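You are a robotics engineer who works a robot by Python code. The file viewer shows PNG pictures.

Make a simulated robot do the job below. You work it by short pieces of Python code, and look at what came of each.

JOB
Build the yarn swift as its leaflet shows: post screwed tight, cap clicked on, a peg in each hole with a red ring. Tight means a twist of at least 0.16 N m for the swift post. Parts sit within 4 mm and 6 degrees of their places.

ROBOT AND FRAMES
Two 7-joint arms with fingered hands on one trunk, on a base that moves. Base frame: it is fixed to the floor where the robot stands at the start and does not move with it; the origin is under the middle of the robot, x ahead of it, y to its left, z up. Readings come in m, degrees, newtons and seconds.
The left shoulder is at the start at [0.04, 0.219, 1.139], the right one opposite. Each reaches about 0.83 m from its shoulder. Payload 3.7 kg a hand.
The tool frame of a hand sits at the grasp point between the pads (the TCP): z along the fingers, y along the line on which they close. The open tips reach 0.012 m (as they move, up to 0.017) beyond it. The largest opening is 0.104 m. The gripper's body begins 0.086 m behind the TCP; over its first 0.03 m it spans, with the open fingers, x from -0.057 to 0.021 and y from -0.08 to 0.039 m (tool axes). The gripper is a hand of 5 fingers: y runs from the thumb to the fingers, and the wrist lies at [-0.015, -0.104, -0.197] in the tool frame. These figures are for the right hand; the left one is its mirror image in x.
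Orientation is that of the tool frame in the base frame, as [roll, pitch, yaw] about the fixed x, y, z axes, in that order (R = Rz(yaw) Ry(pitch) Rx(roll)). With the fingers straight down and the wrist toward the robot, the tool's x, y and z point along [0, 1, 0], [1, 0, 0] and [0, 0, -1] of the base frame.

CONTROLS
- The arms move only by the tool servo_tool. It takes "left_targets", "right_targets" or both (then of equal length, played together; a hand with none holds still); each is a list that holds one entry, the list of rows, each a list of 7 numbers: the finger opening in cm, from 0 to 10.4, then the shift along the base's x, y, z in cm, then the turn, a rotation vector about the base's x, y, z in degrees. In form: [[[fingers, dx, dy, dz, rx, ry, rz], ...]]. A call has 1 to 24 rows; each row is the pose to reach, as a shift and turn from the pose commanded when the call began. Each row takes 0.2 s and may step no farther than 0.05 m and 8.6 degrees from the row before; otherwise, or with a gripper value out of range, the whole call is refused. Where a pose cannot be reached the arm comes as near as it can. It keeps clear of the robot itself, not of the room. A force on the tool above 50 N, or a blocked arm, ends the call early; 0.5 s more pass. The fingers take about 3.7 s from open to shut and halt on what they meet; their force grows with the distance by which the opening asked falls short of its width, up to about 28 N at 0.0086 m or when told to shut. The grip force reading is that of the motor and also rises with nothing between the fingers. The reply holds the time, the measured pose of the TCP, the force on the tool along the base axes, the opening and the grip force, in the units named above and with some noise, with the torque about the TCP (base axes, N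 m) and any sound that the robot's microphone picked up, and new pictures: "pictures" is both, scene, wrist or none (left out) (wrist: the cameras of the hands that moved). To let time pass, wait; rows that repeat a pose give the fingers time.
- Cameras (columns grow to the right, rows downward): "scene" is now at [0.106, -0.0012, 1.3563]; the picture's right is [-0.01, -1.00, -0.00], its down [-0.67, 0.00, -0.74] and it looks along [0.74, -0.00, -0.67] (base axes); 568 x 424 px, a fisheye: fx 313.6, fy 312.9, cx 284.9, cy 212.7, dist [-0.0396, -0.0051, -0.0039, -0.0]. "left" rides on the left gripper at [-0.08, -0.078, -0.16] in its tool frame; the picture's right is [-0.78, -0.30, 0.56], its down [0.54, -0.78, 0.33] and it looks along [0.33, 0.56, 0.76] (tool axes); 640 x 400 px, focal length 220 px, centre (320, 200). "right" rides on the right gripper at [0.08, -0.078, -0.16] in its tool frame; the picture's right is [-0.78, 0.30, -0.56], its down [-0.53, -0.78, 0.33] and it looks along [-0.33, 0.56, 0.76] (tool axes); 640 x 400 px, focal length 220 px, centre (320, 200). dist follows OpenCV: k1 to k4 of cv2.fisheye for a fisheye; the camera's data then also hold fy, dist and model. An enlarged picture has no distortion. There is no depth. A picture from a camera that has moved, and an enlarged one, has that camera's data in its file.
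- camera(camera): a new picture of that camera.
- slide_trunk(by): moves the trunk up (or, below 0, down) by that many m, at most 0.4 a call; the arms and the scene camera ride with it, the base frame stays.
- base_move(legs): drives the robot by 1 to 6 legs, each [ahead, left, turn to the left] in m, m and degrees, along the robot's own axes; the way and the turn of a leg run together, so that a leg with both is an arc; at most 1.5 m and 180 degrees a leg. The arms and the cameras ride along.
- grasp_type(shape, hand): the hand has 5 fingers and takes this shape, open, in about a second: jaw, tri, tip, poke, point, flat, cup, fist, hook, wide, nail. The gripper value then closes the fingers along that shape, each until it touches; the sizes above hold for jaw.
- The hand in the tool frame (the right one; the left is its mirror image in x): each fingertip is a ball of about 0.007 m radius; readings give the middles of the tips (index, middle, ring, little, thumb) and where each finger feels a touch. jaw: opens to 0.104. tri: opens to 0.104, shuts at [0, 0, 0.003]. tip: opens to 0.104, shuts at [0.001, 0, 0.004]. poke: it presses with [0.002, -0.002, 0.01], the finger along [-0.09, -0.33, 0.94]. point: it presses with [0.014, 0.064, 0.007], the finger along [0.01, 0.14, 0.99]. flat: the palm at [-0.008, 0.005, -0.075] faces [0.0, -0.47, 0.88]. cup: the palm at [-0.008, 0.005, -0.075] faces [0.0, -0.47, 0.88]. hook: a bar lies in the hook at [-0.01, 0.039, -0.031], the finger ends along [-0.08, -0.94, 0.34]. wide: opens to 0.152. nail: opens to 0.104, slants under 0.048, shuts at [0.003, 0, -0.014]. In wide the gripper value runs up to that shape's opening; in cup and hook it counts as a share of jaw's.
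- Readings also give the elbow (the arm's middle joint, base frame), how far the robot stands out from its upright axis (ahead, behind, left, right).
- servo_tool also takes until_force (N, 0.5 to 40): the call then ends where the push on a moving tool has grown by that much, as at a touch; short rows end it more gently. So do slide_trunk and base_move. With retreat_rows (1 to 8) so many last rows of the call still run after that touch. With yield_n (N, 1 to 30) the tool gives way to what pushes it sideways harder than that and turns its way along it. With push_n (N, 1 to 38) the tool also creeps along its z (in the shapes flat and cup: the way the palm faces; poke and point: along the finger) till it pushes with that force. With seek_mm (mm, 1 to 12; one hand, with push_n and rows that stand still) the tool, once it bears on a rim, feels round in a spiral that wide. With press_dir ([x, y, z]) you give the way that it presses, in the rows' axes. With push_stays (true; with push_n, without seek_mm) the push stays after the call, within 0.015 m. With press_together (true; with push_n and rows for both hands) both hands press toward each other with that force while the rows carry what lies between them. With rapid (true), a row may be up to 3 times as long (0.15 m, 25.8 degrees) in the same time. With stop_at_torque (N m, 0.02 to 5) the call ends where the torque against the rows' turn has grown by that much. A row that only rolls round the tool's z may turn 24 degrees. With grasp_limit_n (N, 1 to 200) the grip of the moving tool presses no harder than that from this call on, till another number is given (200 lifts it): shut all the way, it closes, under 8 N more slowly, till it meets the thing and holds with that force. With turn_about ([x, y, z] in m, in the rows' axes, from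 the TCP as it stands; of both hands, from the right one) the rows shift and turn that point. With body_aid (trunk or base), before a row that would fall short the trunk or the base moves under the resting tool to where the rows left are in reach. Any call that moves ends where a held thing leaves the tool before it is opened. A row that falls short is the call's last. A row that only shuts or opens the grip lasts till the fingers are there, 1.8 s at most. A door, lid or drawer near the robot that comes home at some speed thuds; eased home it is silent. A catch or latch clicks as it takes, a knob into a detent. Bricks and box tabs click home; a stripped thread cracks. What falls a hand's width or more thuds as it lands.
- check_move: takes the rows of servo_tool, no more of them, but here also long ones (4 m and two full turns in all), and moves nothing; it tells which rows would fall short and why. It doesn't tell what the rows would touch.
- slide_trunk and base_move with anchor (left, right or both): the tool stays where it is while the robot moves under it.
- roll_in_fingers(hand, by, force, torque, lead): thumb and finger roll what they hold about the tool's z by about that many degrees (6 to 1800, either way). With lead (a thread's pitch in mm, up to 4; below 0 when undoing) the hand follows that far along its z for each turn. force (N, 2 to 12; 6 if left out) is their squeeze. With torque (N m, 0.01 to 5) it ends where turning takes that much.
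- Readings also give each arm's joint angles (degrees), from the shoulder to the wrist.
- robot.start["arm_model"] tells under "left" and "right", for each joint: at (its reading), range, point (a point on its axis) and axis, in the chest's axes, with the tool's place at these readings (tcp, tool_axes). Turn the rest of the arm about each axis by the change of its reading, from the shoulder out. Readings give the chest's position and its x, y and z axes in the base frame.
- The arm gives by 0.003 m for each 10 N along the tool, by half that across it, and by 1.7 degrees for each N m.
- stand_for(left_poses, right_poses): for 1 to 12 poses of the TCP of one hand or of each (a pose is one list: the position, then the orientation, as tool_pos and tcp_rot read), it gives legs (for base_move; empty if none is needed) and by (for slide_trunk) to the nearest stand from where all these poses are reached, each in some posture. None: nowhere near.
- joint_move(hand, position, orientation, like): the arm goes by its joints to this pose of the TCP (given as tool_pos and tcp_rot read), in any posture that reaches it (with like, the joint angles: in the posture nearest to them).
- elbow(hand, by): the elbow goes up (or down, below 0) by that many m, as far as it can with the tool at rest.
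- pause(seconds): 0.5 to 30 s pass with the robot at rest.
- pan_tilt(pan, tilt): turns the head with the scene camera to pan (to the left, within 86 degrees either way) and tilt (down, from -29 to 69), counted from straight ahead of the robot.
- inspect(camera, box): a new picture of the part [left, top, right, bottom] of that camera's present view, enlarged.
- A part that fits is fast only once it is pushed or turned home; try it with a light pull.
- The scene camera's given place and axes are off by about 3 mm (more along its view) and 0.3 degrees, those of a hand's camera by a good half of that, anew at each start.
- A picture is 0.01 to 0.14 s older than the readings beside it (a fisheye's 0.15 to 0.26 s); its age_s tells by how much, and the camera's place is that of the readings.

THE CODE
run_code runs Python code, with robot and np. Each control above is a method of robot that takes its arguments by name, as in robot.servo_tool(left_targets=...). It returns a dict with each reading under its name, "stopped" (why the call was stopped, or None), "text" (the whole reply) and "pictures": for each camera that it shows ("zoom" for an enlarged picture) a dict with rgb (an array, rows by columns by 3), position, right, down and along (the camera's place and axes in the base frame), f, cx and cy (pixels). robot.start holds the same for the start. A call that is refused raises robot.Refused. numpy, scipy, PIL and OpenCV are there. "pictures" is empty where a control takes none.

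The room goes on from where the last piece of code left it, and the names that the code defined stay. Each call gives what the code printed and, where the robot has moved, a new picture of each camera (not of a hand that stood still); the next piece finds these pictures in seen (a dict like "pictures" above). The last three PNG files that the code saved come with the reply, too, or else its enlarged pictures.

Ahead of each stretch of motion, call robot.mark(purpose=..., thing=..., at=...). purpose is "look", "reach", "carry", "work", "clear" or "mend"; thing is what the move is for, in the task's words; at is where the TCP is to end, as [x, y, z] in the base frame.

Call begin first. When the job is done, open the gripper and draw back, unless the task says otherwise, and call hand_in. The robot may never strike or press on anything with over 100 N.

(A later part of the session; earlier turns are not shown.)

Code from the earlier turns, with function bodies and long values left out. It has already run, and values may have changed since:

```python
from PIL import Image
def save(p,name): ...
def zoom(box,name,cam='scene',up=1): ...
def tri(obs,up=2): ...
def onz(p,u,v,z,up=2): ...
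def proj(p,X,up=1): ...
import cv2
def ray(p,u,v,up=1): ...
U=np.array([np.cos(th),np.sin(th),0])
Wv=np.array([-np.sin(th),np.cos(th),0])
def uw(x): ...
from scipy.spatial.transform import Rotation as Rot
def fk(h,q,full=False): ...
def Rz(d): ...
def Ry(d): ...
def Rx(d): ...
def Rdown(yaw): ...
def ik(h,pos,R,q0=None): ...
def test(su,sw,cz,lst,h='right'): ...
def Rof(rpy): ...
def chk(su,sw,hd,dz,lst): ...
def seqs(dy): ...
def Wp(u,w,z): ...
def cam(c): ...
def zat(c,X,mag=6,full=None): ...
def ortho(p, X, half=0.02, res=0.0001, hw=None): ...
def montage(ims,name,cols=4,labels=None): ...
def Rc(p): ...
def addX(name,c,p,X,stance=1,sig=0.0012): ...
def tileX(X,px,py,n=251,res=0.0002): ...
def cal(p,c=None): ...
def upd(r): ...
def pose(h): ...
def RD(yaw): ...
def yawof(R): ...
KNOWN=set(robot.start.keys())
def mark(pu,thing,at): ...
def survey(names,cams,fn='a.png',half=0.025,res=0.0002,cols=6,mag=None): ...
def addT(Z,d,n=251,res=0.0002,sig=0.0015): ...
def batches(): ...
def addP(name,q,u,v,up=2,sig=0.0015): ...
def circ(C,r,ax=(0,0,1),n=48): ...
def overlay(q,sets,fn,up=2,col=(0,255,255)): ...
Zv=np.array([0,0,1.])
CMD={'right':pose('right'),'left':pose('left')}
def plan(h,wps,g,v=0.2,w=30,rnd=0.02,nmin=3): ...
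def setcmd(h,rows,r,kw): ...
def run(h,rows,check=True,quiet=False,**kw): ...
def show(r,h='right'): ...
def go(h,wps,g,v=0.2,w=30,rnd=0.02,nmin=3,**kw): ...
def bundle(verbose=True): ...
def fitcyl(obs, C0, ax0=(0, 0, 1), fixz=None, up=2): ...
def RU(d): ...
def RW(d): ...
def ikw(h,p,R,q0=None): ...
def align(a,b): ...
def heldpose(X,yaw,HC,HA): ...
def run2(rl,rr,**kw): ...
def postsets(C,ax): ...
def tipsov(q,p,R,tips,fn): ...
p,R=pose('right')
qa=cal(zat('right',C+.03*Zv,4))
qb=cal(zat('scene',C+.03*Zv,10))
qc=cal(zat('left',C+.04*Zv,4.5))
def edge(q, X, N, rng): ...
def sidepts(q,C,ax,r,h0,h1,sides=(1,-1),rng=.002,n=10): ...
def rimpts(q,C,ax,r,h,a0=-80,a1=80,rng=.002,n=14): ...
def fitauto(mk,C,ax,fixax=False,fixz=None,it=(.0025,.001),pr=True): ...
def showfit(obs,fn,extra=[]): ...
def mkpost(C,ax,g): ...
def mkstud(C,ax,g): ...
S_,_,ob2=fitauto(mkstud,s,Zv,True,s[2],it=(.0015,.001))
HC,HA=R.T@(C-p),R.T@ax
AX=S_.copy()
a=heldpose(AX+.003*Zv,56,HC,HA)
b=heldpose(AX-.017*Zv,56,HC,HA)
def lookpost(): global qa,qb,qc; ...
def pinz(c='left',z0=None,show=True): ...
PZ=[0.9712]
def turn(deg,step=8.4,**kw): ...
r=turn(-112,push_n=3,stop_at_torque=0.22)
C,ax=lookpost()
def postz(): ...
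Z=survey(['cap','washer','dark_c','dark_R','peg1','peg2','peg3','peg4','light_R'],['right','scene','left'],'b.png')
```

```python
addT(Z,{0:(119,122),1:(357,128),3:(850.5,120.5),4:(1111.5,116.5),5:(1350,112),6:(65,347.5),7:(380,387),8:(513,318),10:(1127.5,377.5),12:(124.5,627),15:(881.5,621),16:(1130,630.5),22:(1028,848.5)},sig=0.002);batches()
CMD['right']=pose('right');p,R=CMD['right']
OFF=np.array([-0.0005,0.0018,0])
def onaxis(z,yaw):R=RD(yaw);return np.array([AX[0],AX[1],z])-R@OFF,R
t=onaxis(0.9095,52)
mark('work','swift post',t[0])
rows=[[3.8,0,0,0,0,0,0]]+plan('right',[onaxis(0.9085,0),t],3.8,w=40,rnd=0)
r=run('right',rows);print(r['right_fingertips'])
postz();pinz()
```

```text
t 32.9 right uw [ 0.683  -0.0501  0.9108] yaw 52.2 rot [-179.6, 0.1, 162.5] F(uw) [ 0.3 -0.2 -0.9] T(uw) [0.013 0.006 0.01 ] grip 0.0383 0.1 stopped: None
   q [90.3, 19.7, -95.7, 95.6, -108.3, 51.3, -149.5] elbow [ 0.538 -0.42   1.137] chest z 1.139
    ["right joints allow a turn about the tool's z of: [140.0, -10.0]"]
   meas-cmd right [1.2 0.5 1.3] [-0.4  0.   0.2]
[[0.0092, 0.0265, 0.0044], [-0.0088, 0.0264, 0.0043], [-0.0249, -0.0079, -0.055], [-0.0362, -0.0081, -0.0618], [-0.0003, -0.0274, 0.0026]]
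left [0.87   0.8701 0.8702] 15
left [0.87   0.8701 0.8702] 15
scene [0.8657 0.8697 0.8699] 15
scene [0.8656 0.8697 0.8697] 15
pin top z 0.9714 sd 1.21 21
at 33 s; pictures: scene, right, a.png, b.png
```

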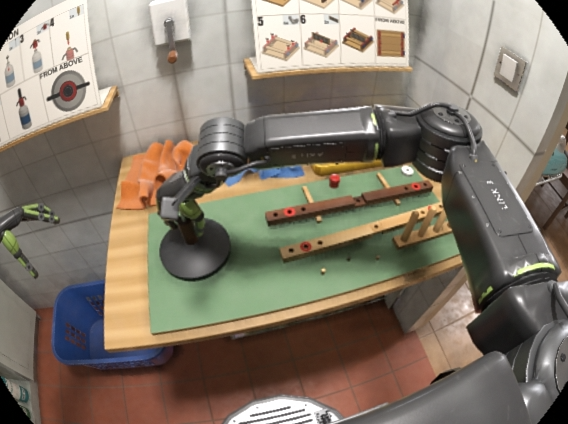

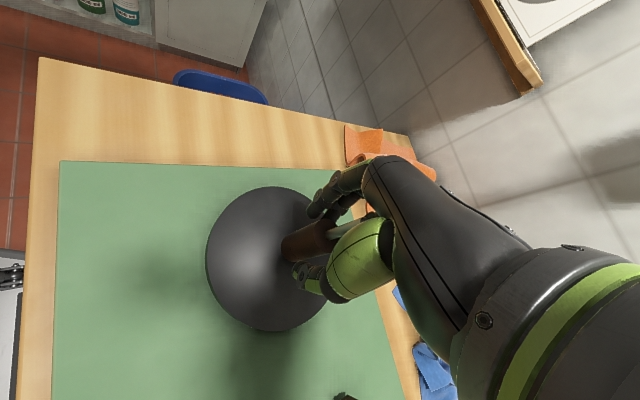

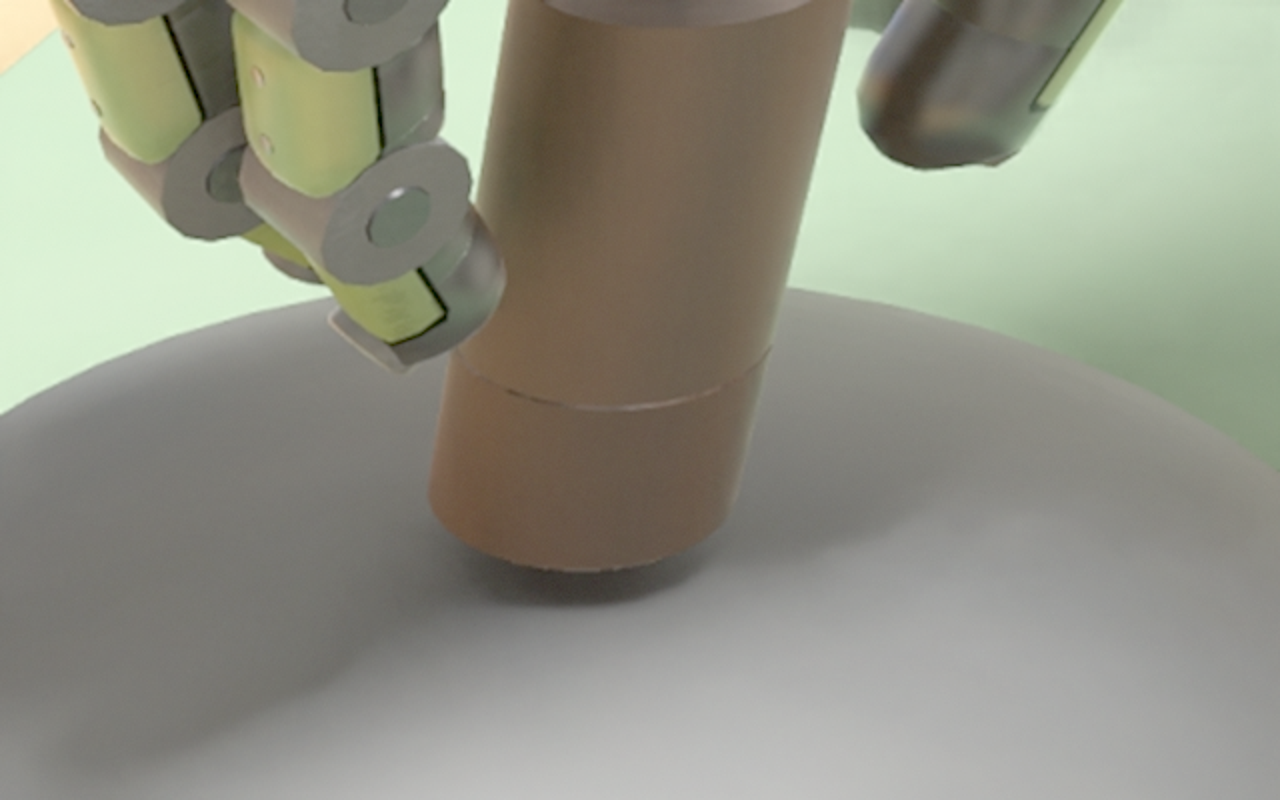

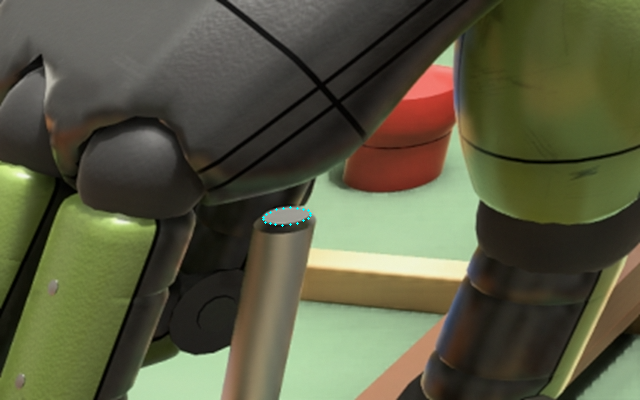

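```python
def postz(save=True):
    # height of the post's lower rim, and of the base's front rim as a fixed reference, in the left camera
    X=np.array([AX[0],AX[1],PZ[-1]-.102]);res=[]
    def zz(q,X,r,o):
        out=[]
        for u,v in o[4]:
            oo,d=ray(q,u,v);e=(oo-X)[:2];a=d[:2]@d[:2];b=e@d[:2];t=(-b-np.sqrt(max(b*b-a*(e@e-r**2),0)))/a;out.append(oo[2]+t*d[2])
        return np.median(out)
    q=cal(zat('left',X+.01*Zv,8));z=zz(q,X,.014,rimpts(q,X,Zv,.014,0,-50,50,rng=.003,n=25))
    B=np.array([AX[0],AX[1],.8465]);q2=cal(zat('left',B+.07*Wv-.025*U,8));zb=zz(q2,B,.075,rimpts(q2,B,Zv,.075,0,-20,20,rng=.006,n=25))
    if save:Image.fromarray(np.clip(255*(q['rgb']/255.)**0.5,0,255).astype(np.uint8)).save('a.png')
    PZ.append(z+.102);print('post bottom %.4f base rim %.4f diff %.2f mm'%(z,zb,(z-zb)*1000))
postz()
def turn(deg,step=8.4,pre=0,**kw):
    p,R=pose('right');CMD['right']=(p,R);n=int(np.ceil(abs(deg)/step))+1
    w=np.ones(n);w[0]=w[-1]=.5;a=np.r_[np.zeros(pre),np.cumsum(w)/w.sum()*deg]
    ta=[float(AX[0]-p[0]),float(AX[1]-p[1]),0.]
    return run('right',[[0,0,0,0,0,0,float(x)] for x in a],turn_about=ta,**kw)
p,R=pose('right');d=(onaxis(0.9105,52)[0]-p)*100
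r=run('right',[[0,*map(float,d),0,0,0]]*2,grasp_limit_n=14)
r=turn(-105,push_n=4,stop_at_torque=0.22);print(r['right_fingertips'])
postz()
```

```text
post bottom 0.8701 base rim 0.8492 diff 20.91 mm
t 33.9 right uw [ 0.6815 -0.0516  0.9113] yaw 52.1 rot [-179.6, 0.1, 162.4] F(uw) [0.2 0.  0.3] T(uw) [ 0.032 -0.001  0.01 ] grip 0.0228 10.1 stopped: None
   q [90.3, 19.8, -95.8, 96.0, -108.5, 51.4, -149.0] elbow [ 0.539 -0.423  1.14 ] chest z 1.139
    ['right_touch: [[0.0058, 0.013, 0.0048], [-0.0064, 0.0149, 0.0043], -, -, [0.0001, -0.012, 0.0035]]', "right joints allow a turn about the tool's z of: [150.0, -10.0]"]
   meas-cmd right [ 0.9 -0.5  2.1] [-0.4  0.   0.1]
t 37.1 right uw [ 0.684  -0.0476  0.9096] yaw -52.8 rot [-179.9, -0.2, 57.5] F(uw) [ 3.7 -0.9  4.1] T(uw) [-0.014 -0.038  0.05 ] grip 0.0218 13.7 stopped: None
   q [87.8, -9.0, -93.2, 72.5, -119.0, 111.5, -50.4] elbow [ 0.542 -0.263  1.125] chest z 1.1383
    ['right_touch: [[0.007, 0.013, 0.0034], [-0.0072, 0.0144, 0.0044], -, -, [0.0006, -0.0121, 0.0026]]', "right joints allow a turn about the tool's z of: [40.0, -110.0]"]
[[0.0095, 0.0164, 0.0042], [-0.0081, 0.0183, 0.0034], [-0.0252, -0.0039, -0.0659], [-0.036, -0.0041, -0.0708], [0.001, -0.0167, 0.0021]]
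post bottom 0.8699 base rim 0.8493 diff 20.54 mm
at 37 s; pictures: scene, right, a.png
```

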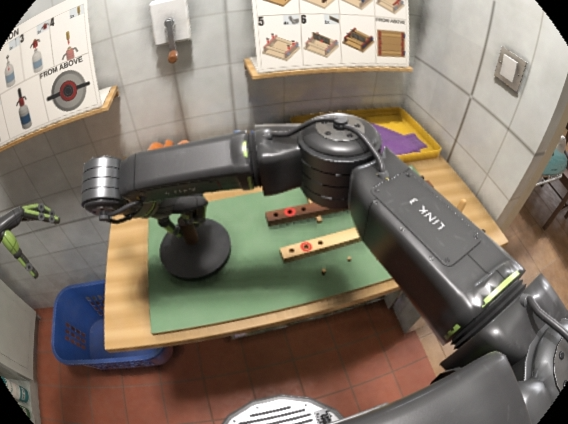

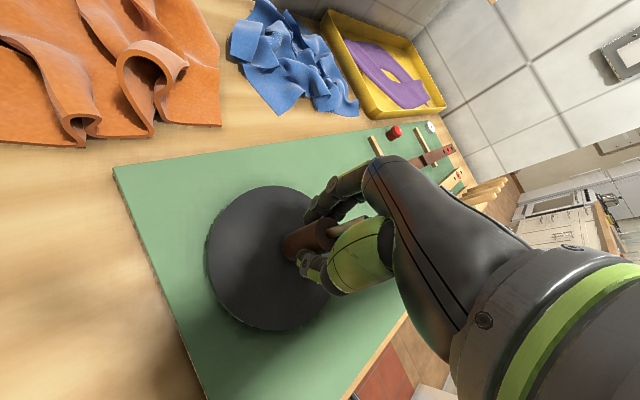

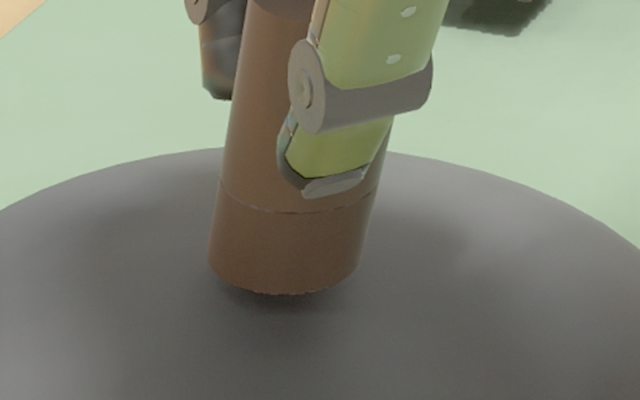

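```python
CMD['right']=pose('right')
OFF=np.array([0.0005,0.0005,0])
t=onaxis(0.986,30)
mark('reach','swift post',onaxis(0.959,30)[0])
rows=[[3.8,0,0,0,0,0,0]]+plan('right',[onaxis(0.945,-15),t],[3.8,6,8],w=38,rnd=0)
r=run('right',rows)
r=upd(robot.grasp_type(shape='tip',hand='right'));print(r['right_fingertips']);show(r)
CMD['right']=pose('right')
rows=plan('right',[onaxis(0.959,30)],2.0,v=0.013)
r=run('right',rows+[rows[-1]]);print(r['right_fingertips'])
def look3(X,sets=[],mags=(4,10,5),fn='a.png',gam=0.75):
    global qa,qb,qc
    qa,qb,qc=[(lambda z:None if z is None else cal(z))(zat(c,X,m)) for c,m in zip(('right','scene','left'),mags)]
    montage([np.clip(255*(overlay(q,sets,None,1)/255.)**gam,0,255).astype(np.uint8) for q in(qa,qc,qb) if q is not None],fn,2)
look3(pose('right')[0],postsets(np.array([AX[0],AX[1],.8693]),Zv))
```

```text
t 41.9 right uw [ 0.6793 -0.0491  0.9833] yaw 30.2 rot [179.9, 0.4, 140.5] F(uw) [0.4 0.1 0. ] T(uw) [ 0.021 -0.029  0.   ] grip 0.0807 0.1 stopped: None
   q [96.3, 16.5, -89.0, 99.8, -114.5, 70.4, -122.2] elbow [ 0.539 -0.405  1.168] chest z 1.1365
    ["right joints allow a turn about the tool's z of: [120.0, -30.0]"]
   meas-cmd right [-3.8  1.  -2.7] [-0.2 -0.4  0.2]
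[[-0.0009, 0.0568, 0.0031], [-0.0086, -0.0043, -0.0463], [-0.0249, -0.0071, -0.0549], [-0.036, -0.0085, -0.0622], [0.0002, -0.0589, 0.0012]]
t 42.8 right uw [ 0.6795 -0.0494  0.9833] yaw 30.1 rot [-179.9, 0.4, 140.4] F(uw) [ 0.1  0.5 -0.7] T(uw) [0.008 0.05  0.   ] grip 0.096 0.0 stopped: None
   q [96.3, 16.6, -89.0, 99.8, -114.6, 70.5, -122.1] elbow [ 0.542 -0.403  1.173] chest z 1.1365
t 48.4 right uw [ 0.684  -0.0498  0.9588] yaw 30.1 rot [-179.9, 0.1, 140.4] F(uw) [ 0.5 -0.2  1.1] T(uw) [-0.015  0.016  0.02 ] grip 0.0194 0.0 stopped: None
   q [93.8, 16.8, -90.6, 99.4, -117.1, 68.2, -121.7] elbow [ 0.54  -0.407  1.158] chest z 1.1365
    ["right joints allow a turn about the tool's z of: [120.0, -30.0]"]
   meas-cmd right [ 0.8  0.3 -0.2] [-0.1 -0.   0.1]
[[0.0001, 0.0178, 0.0033], [-0.0101, -0.0049, -0.0467], [-0.0249, -0.0071, -0.0549], [-0.0364, -0.0081, -0.0622], [0.0001, -0.0177, 0.0028]]
at 48 s; pictures: scene, right, a.png
```

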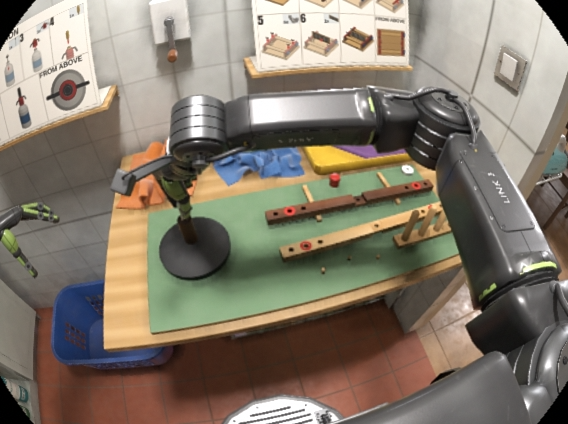

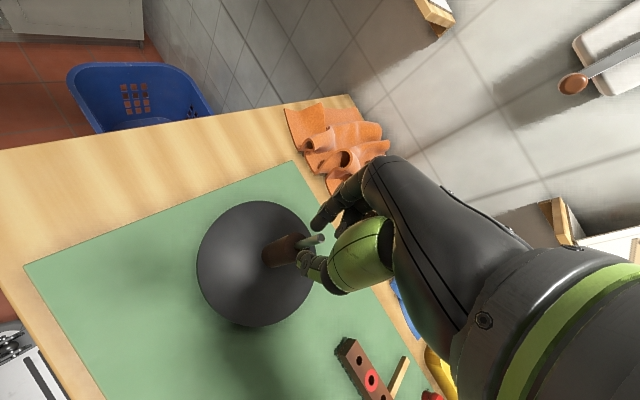

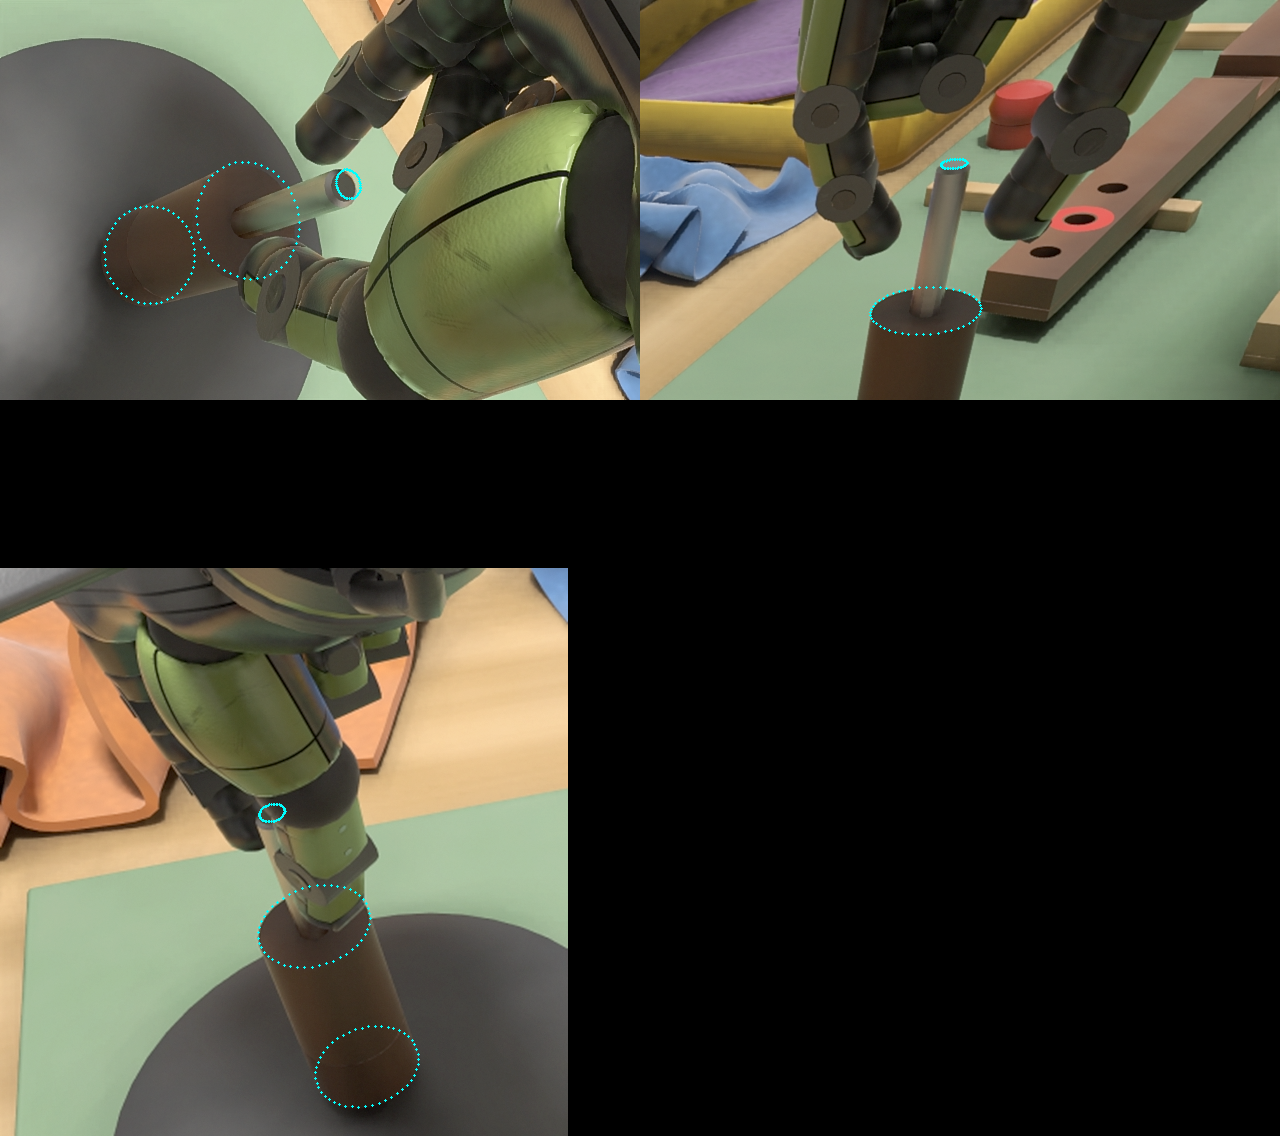

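```python
postz()
mark('work','swift post',pose('right')[0]-.002*Zv)
r=upd(robot.roll_in_fingers(hand='right',by=540,force=9,lead=1.25));show(r);print(r['right_fingertips'])
postz()
```

```text
post bottom 0.8699 base rim 0.8492 diff 20.68 mm
t 63.6 right uw [ 0.6843 -0.0501  0.9572] yaw 30.1 rot [-179.9, 0.1, 140.4] F(uw) [-0.3  0.4  0.3] T(uw) [-0.042 -0.027 -0.04 ] grip 0.0132 0.1 stopped: None
   q [93.7, 16.8, -90.7, 99.4, -117.4, 68.1, -121.6] elbow [ 0.54  -0.402  1.154] chest z 1.1365
    ['left_mean force: [-0.07, 0.08, 0.08]', 'right_mean force: [-0.39, 0.02, 0.09]', 'fingers rolled: 564.0', 'strokes: 6']
[[0.0021, 0.0124, 0.0039], [-0.0089, -0.0034, -0.0506], [-0.0252, -0.0075, -0.0586], [-0.0374, -0.0071, -0.0649], [-0.0008, -0.0137, 0.0034]]
post bottom 0.8699 base rim 0.8493 diff 20.52 mm
at 64 s; pictures: scene, right, a.png
```

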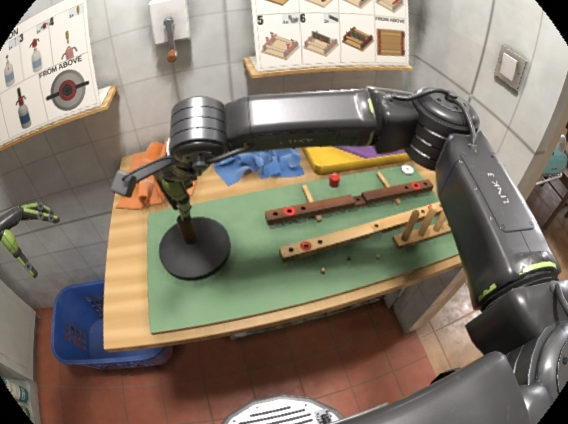

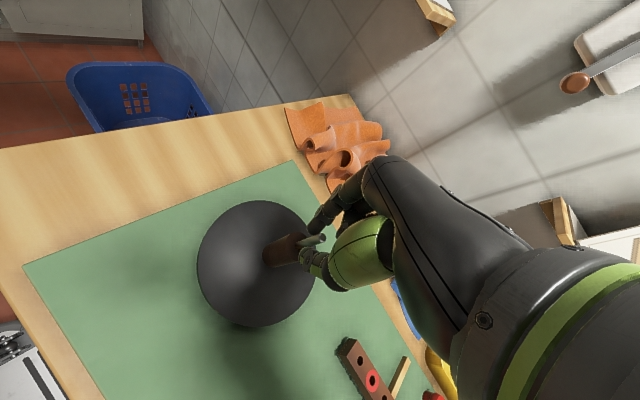

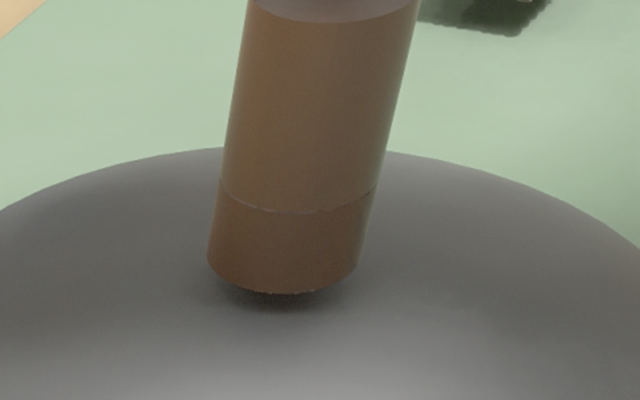

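```python
old=(qa,qb,qc);print(r['text'][-600:])
look3(Wp(0.684,-0.0498,0.9588),[])
def unwrap(q,C,r,h0,h1,n=360):
    d=q['position']-C;a0=np.arctan2(d[1],d[0]);a=a0+np.radians(np.linspace(-80,80,n));h=np.linspace(h1,h0,300)
    G=C[None,None]+h[:,None,None]*Zv+r*np.stack([np.cos(a),np.sin(a),0*a],-1)[None]
    uv=proj(q,G).astype(np.float32)-.5;im=cv2.remap(q['rgb'],uv[...,0],uv[...,1],cv2.INTER_CUBIC).astype(np.float32)
    l=np.log(im+5);l=cv2.GaussianBlur(l,(0,0),2.5)-cv2.GaussianBlur(l,(0,0),25)
    return np.clip(128+l*900,0,255).astype(np.uint8)
C=np.array([AX[0],AX[1],.8693])
montage([unwrap(q,C,.014,0.001,.059) for q in old+(qa,qb,qc)],'a.png',3)
montage([np.clip(255*(q['rgb']/255.)**.6,0,255).astype(np.uint8) for q in(old[0],qa,old[1],qb)],'b.png',2)
```

```text
pe: tip
right_fingertips: [[0.0021, 0.0124, 0.0039], [-0.0089, -0.0034, -0.0506], [-0.0252, -0.0075, -0.0586], [-0.0374, -0.0071, -0.0649], [-0.0008, -0.0137, 0.0034]]
right_joint angles: [93.7, 16.8, -90.7, 99.4, -117.4, 68.1, -121.6]
right_elbow: [0.6458, -0.1902, 1.154]
trunk travel left (down, up): [-0.376, 0.095]
robot x, y, heading: [0.2182, -0.0381, 20.1]
stands out: [0.547, 0.36, 0.593, 0.342]
chest position: [0.2213, -0.0341, 1.1365]
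chest axes: [[0.9397, 0.3421, -0.0017], [-0.3421, 0.9397, -0.0022], [0.0008, 0.0026, 1.0]]
head pan, tilt: [-15.0, 47.9]
fingers rolled: 564.0
strokes: 6
at 64 s; pictures: a.png, b.png
```

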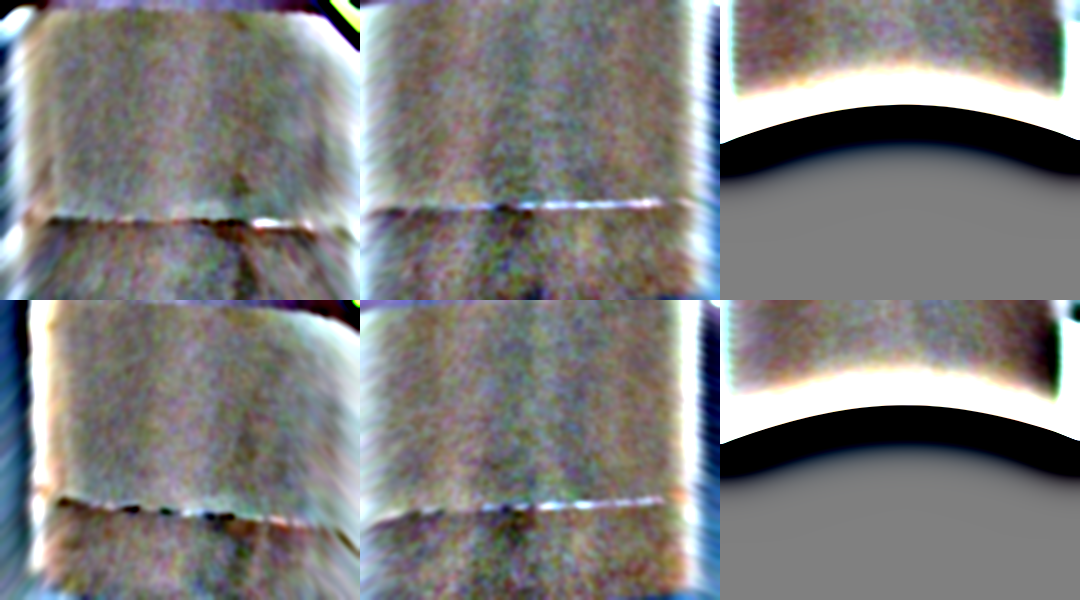

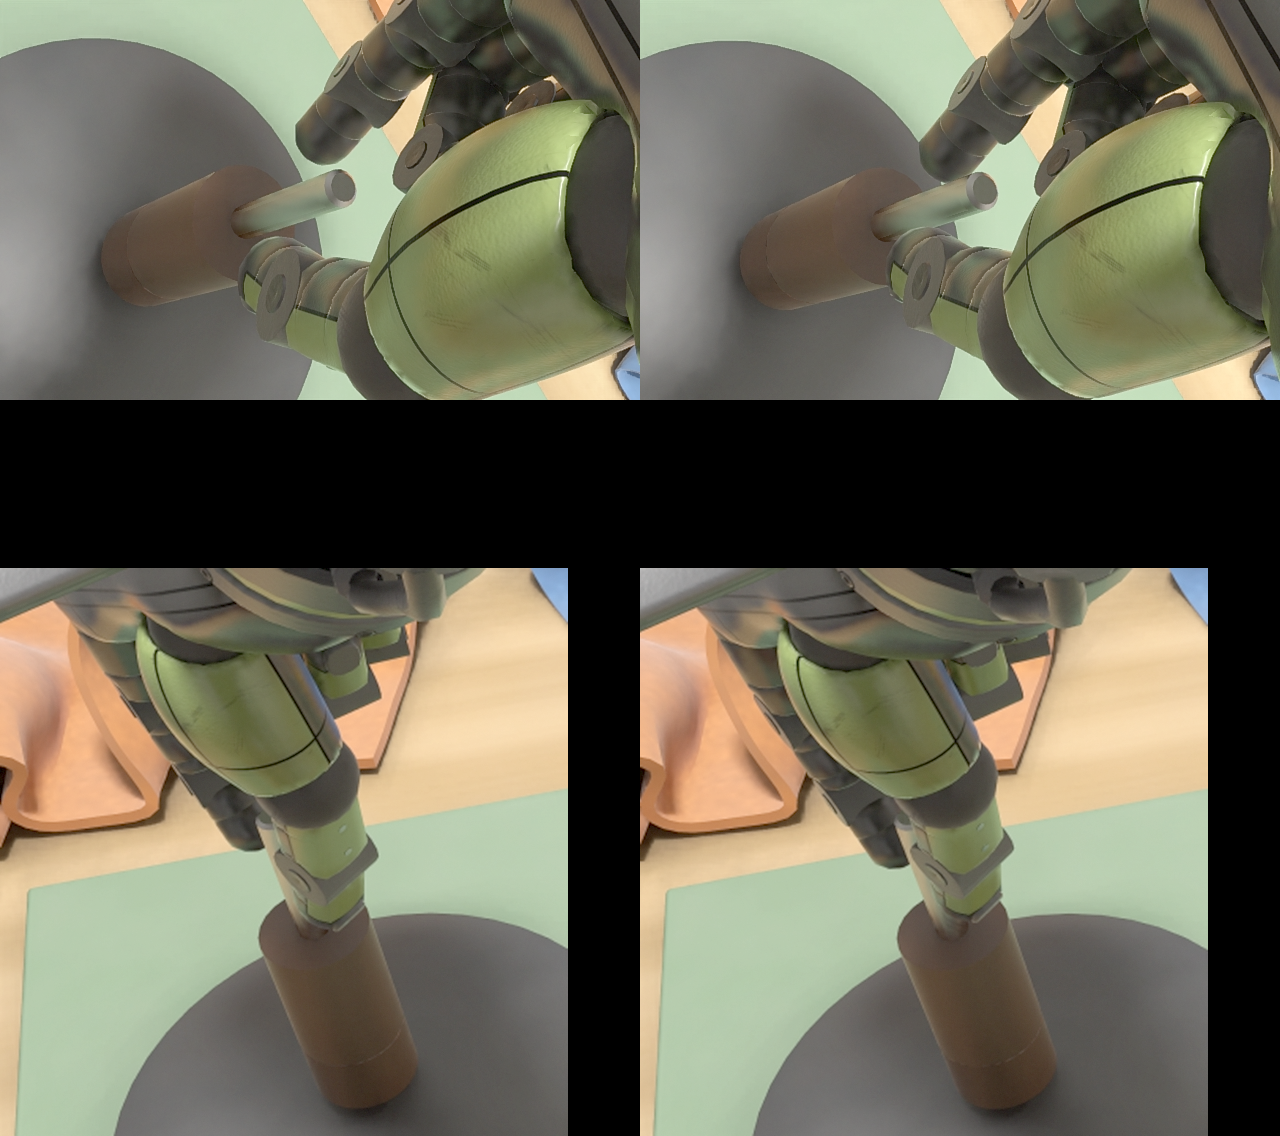

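```python
CMD['right']=pose('right')
OFF=np.array([-0.0005,0.0020,0])
mark('mend','swift post',onaxis(0.909,57)[0])
r=go('right',[onaxis(0.978,42)],3.8,v=0.04,w=20,quiet=True)
r=upd(robot.grasp_type(shape='tri',hand='right'))
rows=plan('right',[onaxis(0.909,57)],[9,3.6],v=0.045,w=20)
r=run('right',rows);print(r['right_fingertips'])
look3(pose('right')[0],postsets(np.array([AX[0],AX[1],.8693]),Zv),fn='b.png')
for i in range(3):postz()
```

```text
meas-cmd right [-1.4  0.9 -0.7] [ 0.1  0.  -0. ]
t 68.8 right uw [ 0.6821 -0.052   0.9082] yaw 57.0 rot [-179.8, -0.4, 167.3] F(uw) [0.6 0.4 0.3] T(uw) [0.022 0.002 0.01 ] grip 0.0396 0.0 stopped: None
   q [86.4, 20.4, -90.8, 94.4, -105.8, 53.0, -158.7] elbow [ 0.536 -0.424  1.117] chest z 1.1365
    ["right joints allow a turn about the tool's z of: [150.0, 0.0]"]
   meas-cmd right [ 0.3 -1.1 -0.8] [-0.1  0.4  0. ]
[[0.0094, 0.0305, 0.0032], [-0.0096, 0.0239, 0.0027], [-0.0253, -0.0069, -0.0558], [-0.0352, -0.0086, -0.0621], [0.0006, -0.0257, 0.0028]]
post bottom 0.8701 base rim 0.8495 diff 20.56 mm
post bottom 0.8701 base rim 0.8495 diff 20.56 mm
post bottom 0.8701 base rim 0.8495 diff 20.56 mm
at 69 s; pictures: scene, right, b.png, a.png
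```

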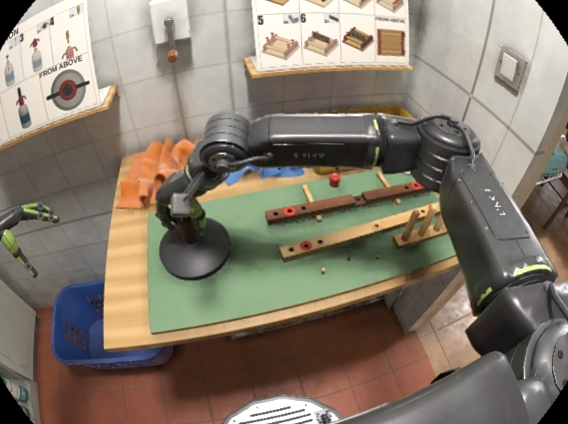

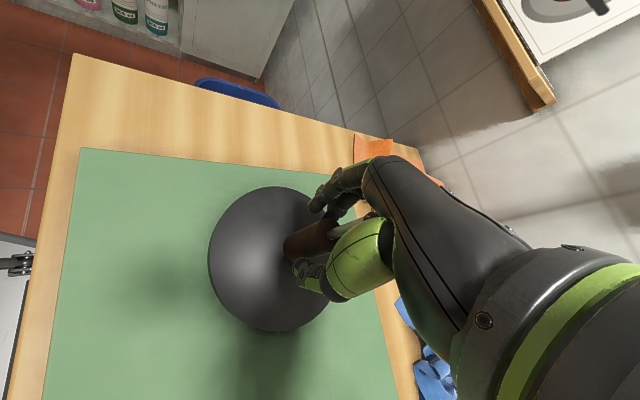

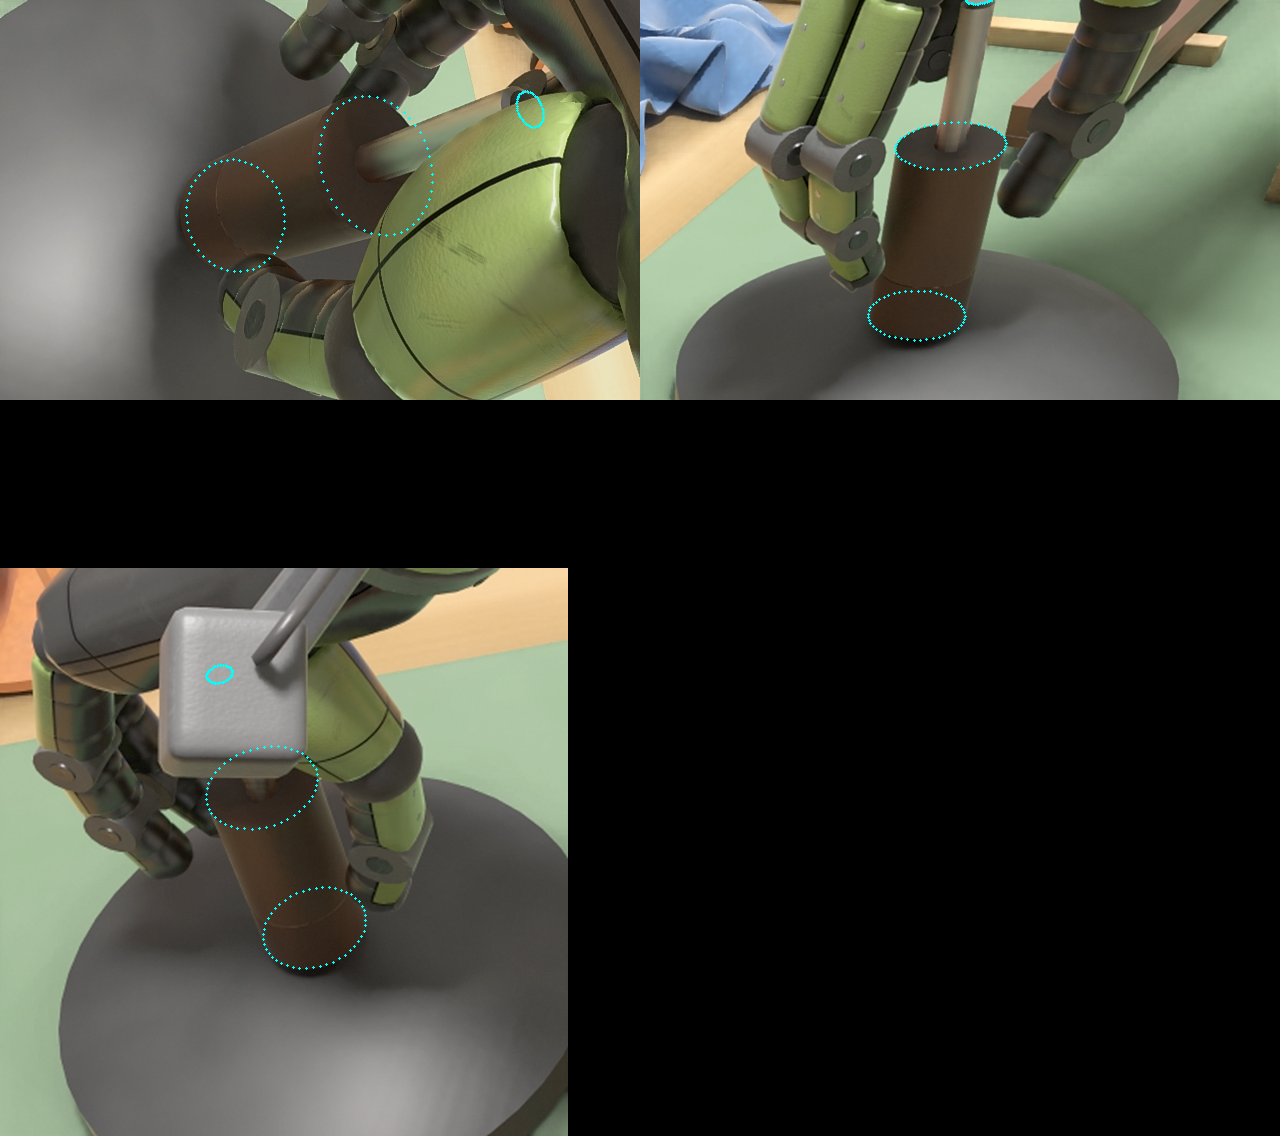

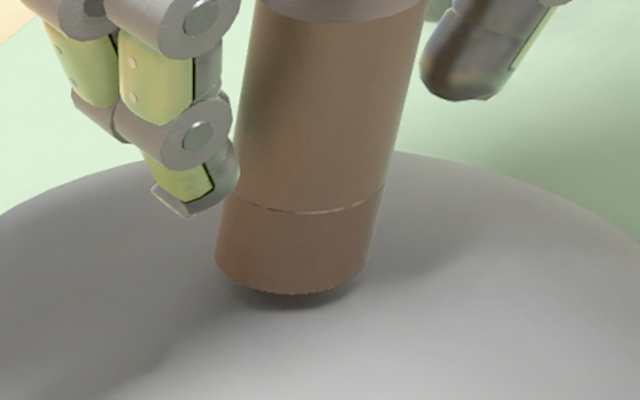

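```python
Y0,Y1=57,-60
COMP=Wp(0.003,-0.0005,0)
def rowsto(poses,g):
    p,R=CMD['right'];return [[float(g),*map(float,(a-p)*100),*map(float,Rot.from_matrix(b@R.T).as_rotvec(degrees=True))] for a,b in poses]
def prof(n):
    w=np.ones(n);w[0]=.55;w[-1]=.3;w[-2]=.75;return np.cumsum(w)/w.sum()
ZT=0.909
def brief(r,h='right'):
    p,R=pose(h);print('t',r['time_s'],uw(p),'yaw %.1f'%yawof(R),'F',uw(np.array(r[h+'_force'])).round(1),'T',uw(np.array(r[h+'_torque'])).round(2),'grip',r[h+'_grip_width'],r[h+'_gripper_force'],'q',np.round(r[h+'_joint angles']),r['stopped'],[l for l in r['text'].split('\n') if l.split(':')[0] not in KNOWN and not any(w in l for w in('_touch','allow a turn','mean force','stopped in'))])
def stroke(tq=0.24):
    rows=[[0,0,0,0,0,0,0]]*2+rowsto([(lambda o:(o[0]+COMP*s,o[1]))(onaxis(ZT-.0015*s,Y0+(Y1-Y0)*s)) for s in prof(12)],0)
    try:r=run('right',rows,quiet=True,stop_at_torque=tq,grasp_limit_n=16)
    except robot.Refused as e:
        print('refused',e);r=run('right',rows,quiet=True,stop_at_torque=tq,grasp_limit_n=16,rapid=True)
    brief(r);return r
def back():
    y=yawof(CMD['right'][1])
    rows=[[3.6,0,0,0,0,0,0]]+rowsto([(lambda o:(o[0]+COMP*(1-s),o[1]))(onaxis(ZT-.0015*(1-s),y+(Y0-y)*s)) for s in prof(10)],3.6)
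    try:r=run('right',rows,quiet=True)
    except robot.Refused as e:r=run('right',rows,quiet=True,rapid=True)
    brief(r);return r
mark('work','swift post',onaxis(ZT,0)[0])
for i in range(2):
    r=stroke()
    if r['stopped'] or r['right_torque'][2]>0.13 or np.hypot(*r['right_force'][:2])>6:break
    back();postz()
```

```text
meas-cmd right [0.1 0.5 0.8] [ 0.2 -0.1 -0.2]
t 73.0 [ 0.6859 -0.0475  0.9083] yaw -60.2 F [2.8 1.8 0.6] T [ 0.02 -0.04  0.04] grip 0.021 16.2 q [  88.  -12.  -93.   67. -117.  113.  -46.] None []
   meas-cmd right [0.3 0.4 0.3] [ 0.1  0.1 -0.2]
t 76.3 [ 0.6821 -0.0505  0.9093] yaw 56.8 F [0.1 1.4 0.2] T [ 0.02  0.03 -0.02] grip 0.0376 0.0 q [  92.   20.  -98.   95. -103.   47. -156.] None []
post bottom 0.8697 base rim 0.8495 diff 20.19 mm
   meas-cmd right [-2.2 -0.6  1.7] [-0.2 -0.2 -0.2]
t 80.4 [ 0.6836 -0.0486  0.9092] yaw -60.2 F [2.6 0.2 3.4] T [ 0.01 -0.03  0.01] grip 0.0211 15.5 q [  89.  -12.  -95.   67. -115.  112.  -46.] None []
   meas-cmd right [-0.3  1.2 -0.4] [-0.1  0.2 -0.1]
t 83.6 [ 0.6815 -0.0496  0.9086] yaw 56.9 F [ 0.1  0.4 -0.8] T [ 0.03 -0.03 -0.02] grip 0.0368 0.0 q [  93.   20.  -99.   94. -102.   47. -156.] None []
post bottom 0.8692 base rim 0.8495 diff 19.69 mm
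at 84 s; pictures: scene, a.png
```

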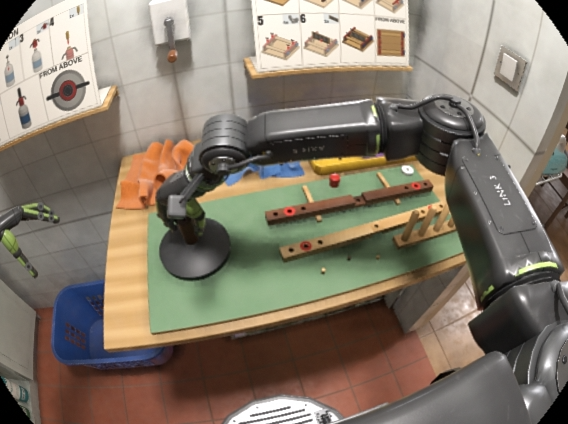

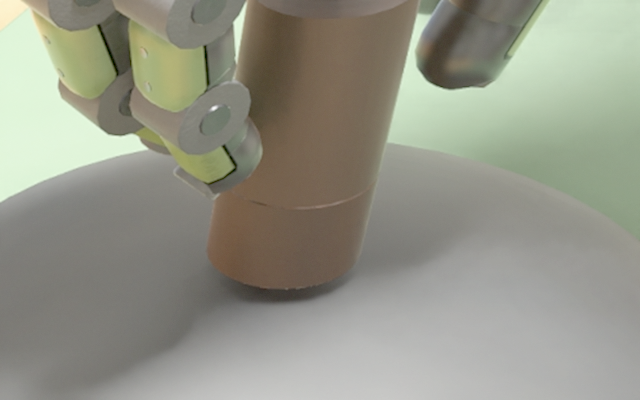

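```python
def stroke(tq=0.14):
    rows=[[0,0,0,0,0,0,0]]*2+rowsto([(lambda o:(o[0]+COMP*s,o[1]))(onaxis(ZT-.0015*s,Y0+(Y1-Y0)*s)) for s in prof(12)],0)
    r=run('right',rows,quiet=True,stop_at_torque=tq,grasp_limit_n=13)
    brief(r);return r
COMP=Wp(0.004,0,0)
for i in range(7):
    r=stroke()
    if r['stopped'] or r['right_torque'][2]>0.11 or np.hypot(*r['right_force'][:2])>6:postz();break
    ZT-=0.0004
    back();postz()
    if PZ[-3]-PZ[-1]<0.0003:print('no advance');break
```

```text
meas-cmd right [-1.7 -0.5 -0.1] [-0.3 -0.  -0.3]
t 87.8 [ 0.6851 -0.048   0.9074] yaw -60.3 F [-0.  -1.3  0.7] T [-0.01 -0.01  0.03] grip 0.0217 9.0 q [  89.  -12.  -95.   66. -115.  112.  -46.] None []
   meas-cmd right [-1.8  0.4  0.3] [-0.1  0.2  0. ]
t 91.1 [ 0.68   -0.0505  0.9089] yaw 57.0 F [0.1 0.1 0.1] T [-0.02 -0.03 -0.02] grip 0.0373 0.0 q [  93.   20. -100.   94. -102.   46. -156.] None []
post bottom 0.8688 base rim 0.8495 diff 19.30 mm
   meas-cmd right [-1.7 -1.1  0.6] [-0.2  0.1 -0.5]
t 95.2 [ 0.6851 -0.0486  0.9077] yaw -60.5 F [ 0.7 -2.   1.6] T [-0.05 -0.02  0.03] grip 0.02 13.4 q [  88.  -12.  -94.   66. -116.  113.  -46.] None []
   meas-cmd right [-0.7  1.4  0.5] [ 0.1 -0.  -0.2]
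t 98.4 [ 0.6811 -0.0495  0.9087] yaw 56.8 F [-0.1 -0.2  0.2] T [-0.05  0.02  0.02] grip 0.0371 0.1 q [  92.   20.  -99.   95. -103.   47. -156.] None []
post bottom 0.8684 base rim 0.8495 diff 18.91 mm
   meas-cmd right [-2.2 -0.6  0.1] [-0.1 -0.  -0.3]
t 102.6 [ 0.6846 -0.0481  0.9068] yaw -60.3 F [-0.2 -0.8  3. ] T [-0.01 -0.07  0.03] grip 0.0206 12.9 q [  89.  -12.  -95.   66. -114.  112.  -46.] None []
   meas-cmd right [-1.6  1.   0.1] [0.1 0.1 0.2]
t 105.9 [ 0.6802 -0.0499  0.9079] yaw 57.2 F [ 0.6 -0.6  0.4] T [ 0.   -0.02 -0.02] grip 0.0367 0.0 q [  93.   20. -100.   94. -102.   46. -157.] None []
post bottom 0.8680 base rim 0.8495 diff 18.50 mm
   meas-cmd right [-0.9 -1.2  0.4] [-0.3 -0.1 -0.1]
t 109.8 [ 0.6859 -0.0487  0.9067] yaw -60.1 F [-0.1 -1.4  0.8] T [ 0.01 -0.04  0.02] grip 0.0189 10.7 q [  88.  -12.  -95.   66. -116.  113.  -46.] None []
   meas-cmd right [-0.5 -1.2  1.9] [ 0.   0.2 -0.1]
t 113.1 [ 0.6814 -0.052   0.9093] yaw 56.9 F [-0.9 -0.2  0. ] T [0.02 0.   0.01] grip 0.0372 0.0 q [  92.   20.  -99.   94. -102.   47. -156.] None []
post bottom 0.8676 base rim 0.8495 diff 18.06 mm
   meas-cmd right [ 0.3 -2.1  1.3] [-0.3 -0.4 -0.4]
t 117.3 [ 0.6871 -0.0496  0.9072] yaw -60.4 F [-0.1 -2.5  3.4] T [-0.02 -0.02  0.03] grip 0.02 13.7 q [  88.  -12.  -95.   66. -116.  113.  -46.] None []
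   meas-cmd right [-0.1  0.6  0.1] [ 0.1  0.2 -0.1]
t 120.5 [ 0.6817 -0.0502  0.9071] yaw 56.9 F [0.4 0.4 0. ] T [-0.01 -0.02  0.01] grip 0.0367 0.1 q [  92.   20.  -99.   94. -103.   46. -156.] None []
post bottom 0.8673 base rim 0.8496 diff 17.73 mm
   meas-cmd right [-0.5 -1.6 -0.2] [-0.2 -0.5 -0.4]
t 124.6 [ 0.6863 -0.0491  0.9053] yaw -60.4 F [-0.1 -3.1  2.8] T [-0.04 -0.    0.03] grip 0.0212 13.6 q [  88.  -12.  -94.   66. -116.  113.  -46.] None []
   meas-cmd right [ 0.1  1.2 -0.6] [ 0.   0.1 -0.1]
t 128.3 [ 0.6819 -0.0497  0.906 ] yaw 56.9 F [-0.5  0.3 -0.8] T [-0.03  0.01  0.03] grip 0.0368 0.1 q [  93.   20.  -99.   95. -102.   47. -156.] None []
post bottom 0.8668 base rim 0.8494 diff 17.37 mm
   meas-cmd right [ 0.2 -0.   0.6] [ 0.1 -0.2 -0.2]
t 132.3 [ 0.687  -0.0475  0.9057] yaw -60.2 F [ 1.8 -2.1  3.4] T [-0.    0.02  0.07] grip 0.0199 13.3 q [  89.  -12.  -95.   67. -115.  113.  -46.] None []
   meas-cmd right [-1.4  0.7 -0.7] [ 0.   0.1 -0.3]
t 135.5 [ 0.6805 -0.0502  0.9055] yaw 56.7 F [ 0.6 -0.3 -0.5] T [-0.02  0.02 -0.01] grip 0.0365 0.1 q [  92.   20.  -98.   95. -103.   47. -156.] None []
post bottom 0.8660 base rim 0.8494 diff 16.58 mm
at 135 s; pictures: scene, a.png
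```

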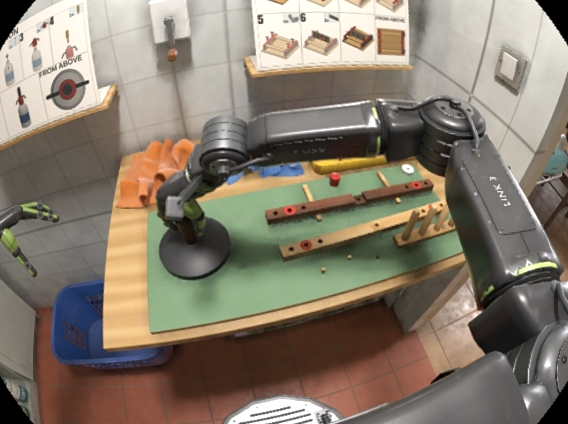

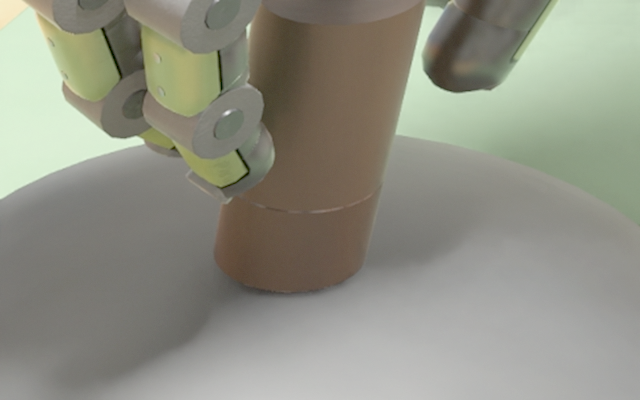

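```python
COMP=Wp(0.004,-0.0015,0)
for i in range(5):
    r=stroke()
    if r['stopped'] or r['right_torque'][2]>0.11 or np.hypot(*r['right_force'][:2])>6:postz();break
    ZT-=0.0003
    back();postz()
    if PZ[-3]-PZ[-1]<0.0003:print('no advance');break
```

```text
meas-cmd right [-1.  -1.   1.9] [ 0.1  0.  -0.4]
t 139.4 [ 0.6857 -0.05    0.9066] yaw -60.4 F [1.  2.2 2.7] T [ 0.    0.   -0.03] grip 0.0201 13.6 q [  90.  -11.  -96.   67. -114.  112.  -45.] None []
   meas-cmd right [-2.3  0.7  0.6] [0.1 0.2 0.1]
t 142.7 [ 0.6795 -0.0502  0.9065] yaw 57.1 F [ 0.   0.4 -0.4] T [-0.01  0.01  0.03] grip 0.036 0.1 q [  93.   20.  -99.   95. -102.   46. -157.] None []
post bottom 0.8661 base rim 0.8496 diff 16.58 mm
t 146.5 [ 0.6831 -0.0488  0.905 ] yaw -30.0 F [-0.   0.2  0.2] T [ 0.01 -0.03  0.13] grip 0.0204 13.0 q [  91.   -2.  -97.   86. -121.  100.  -64.] stopped in row 11 (right hand): the torque grew by the amount asked; the commanded pose is now the measured one []
post bottom 0.8647 base rim 0.8478 diff 16.84 mm
at 147 s; pictures: scene, right, a.png
```

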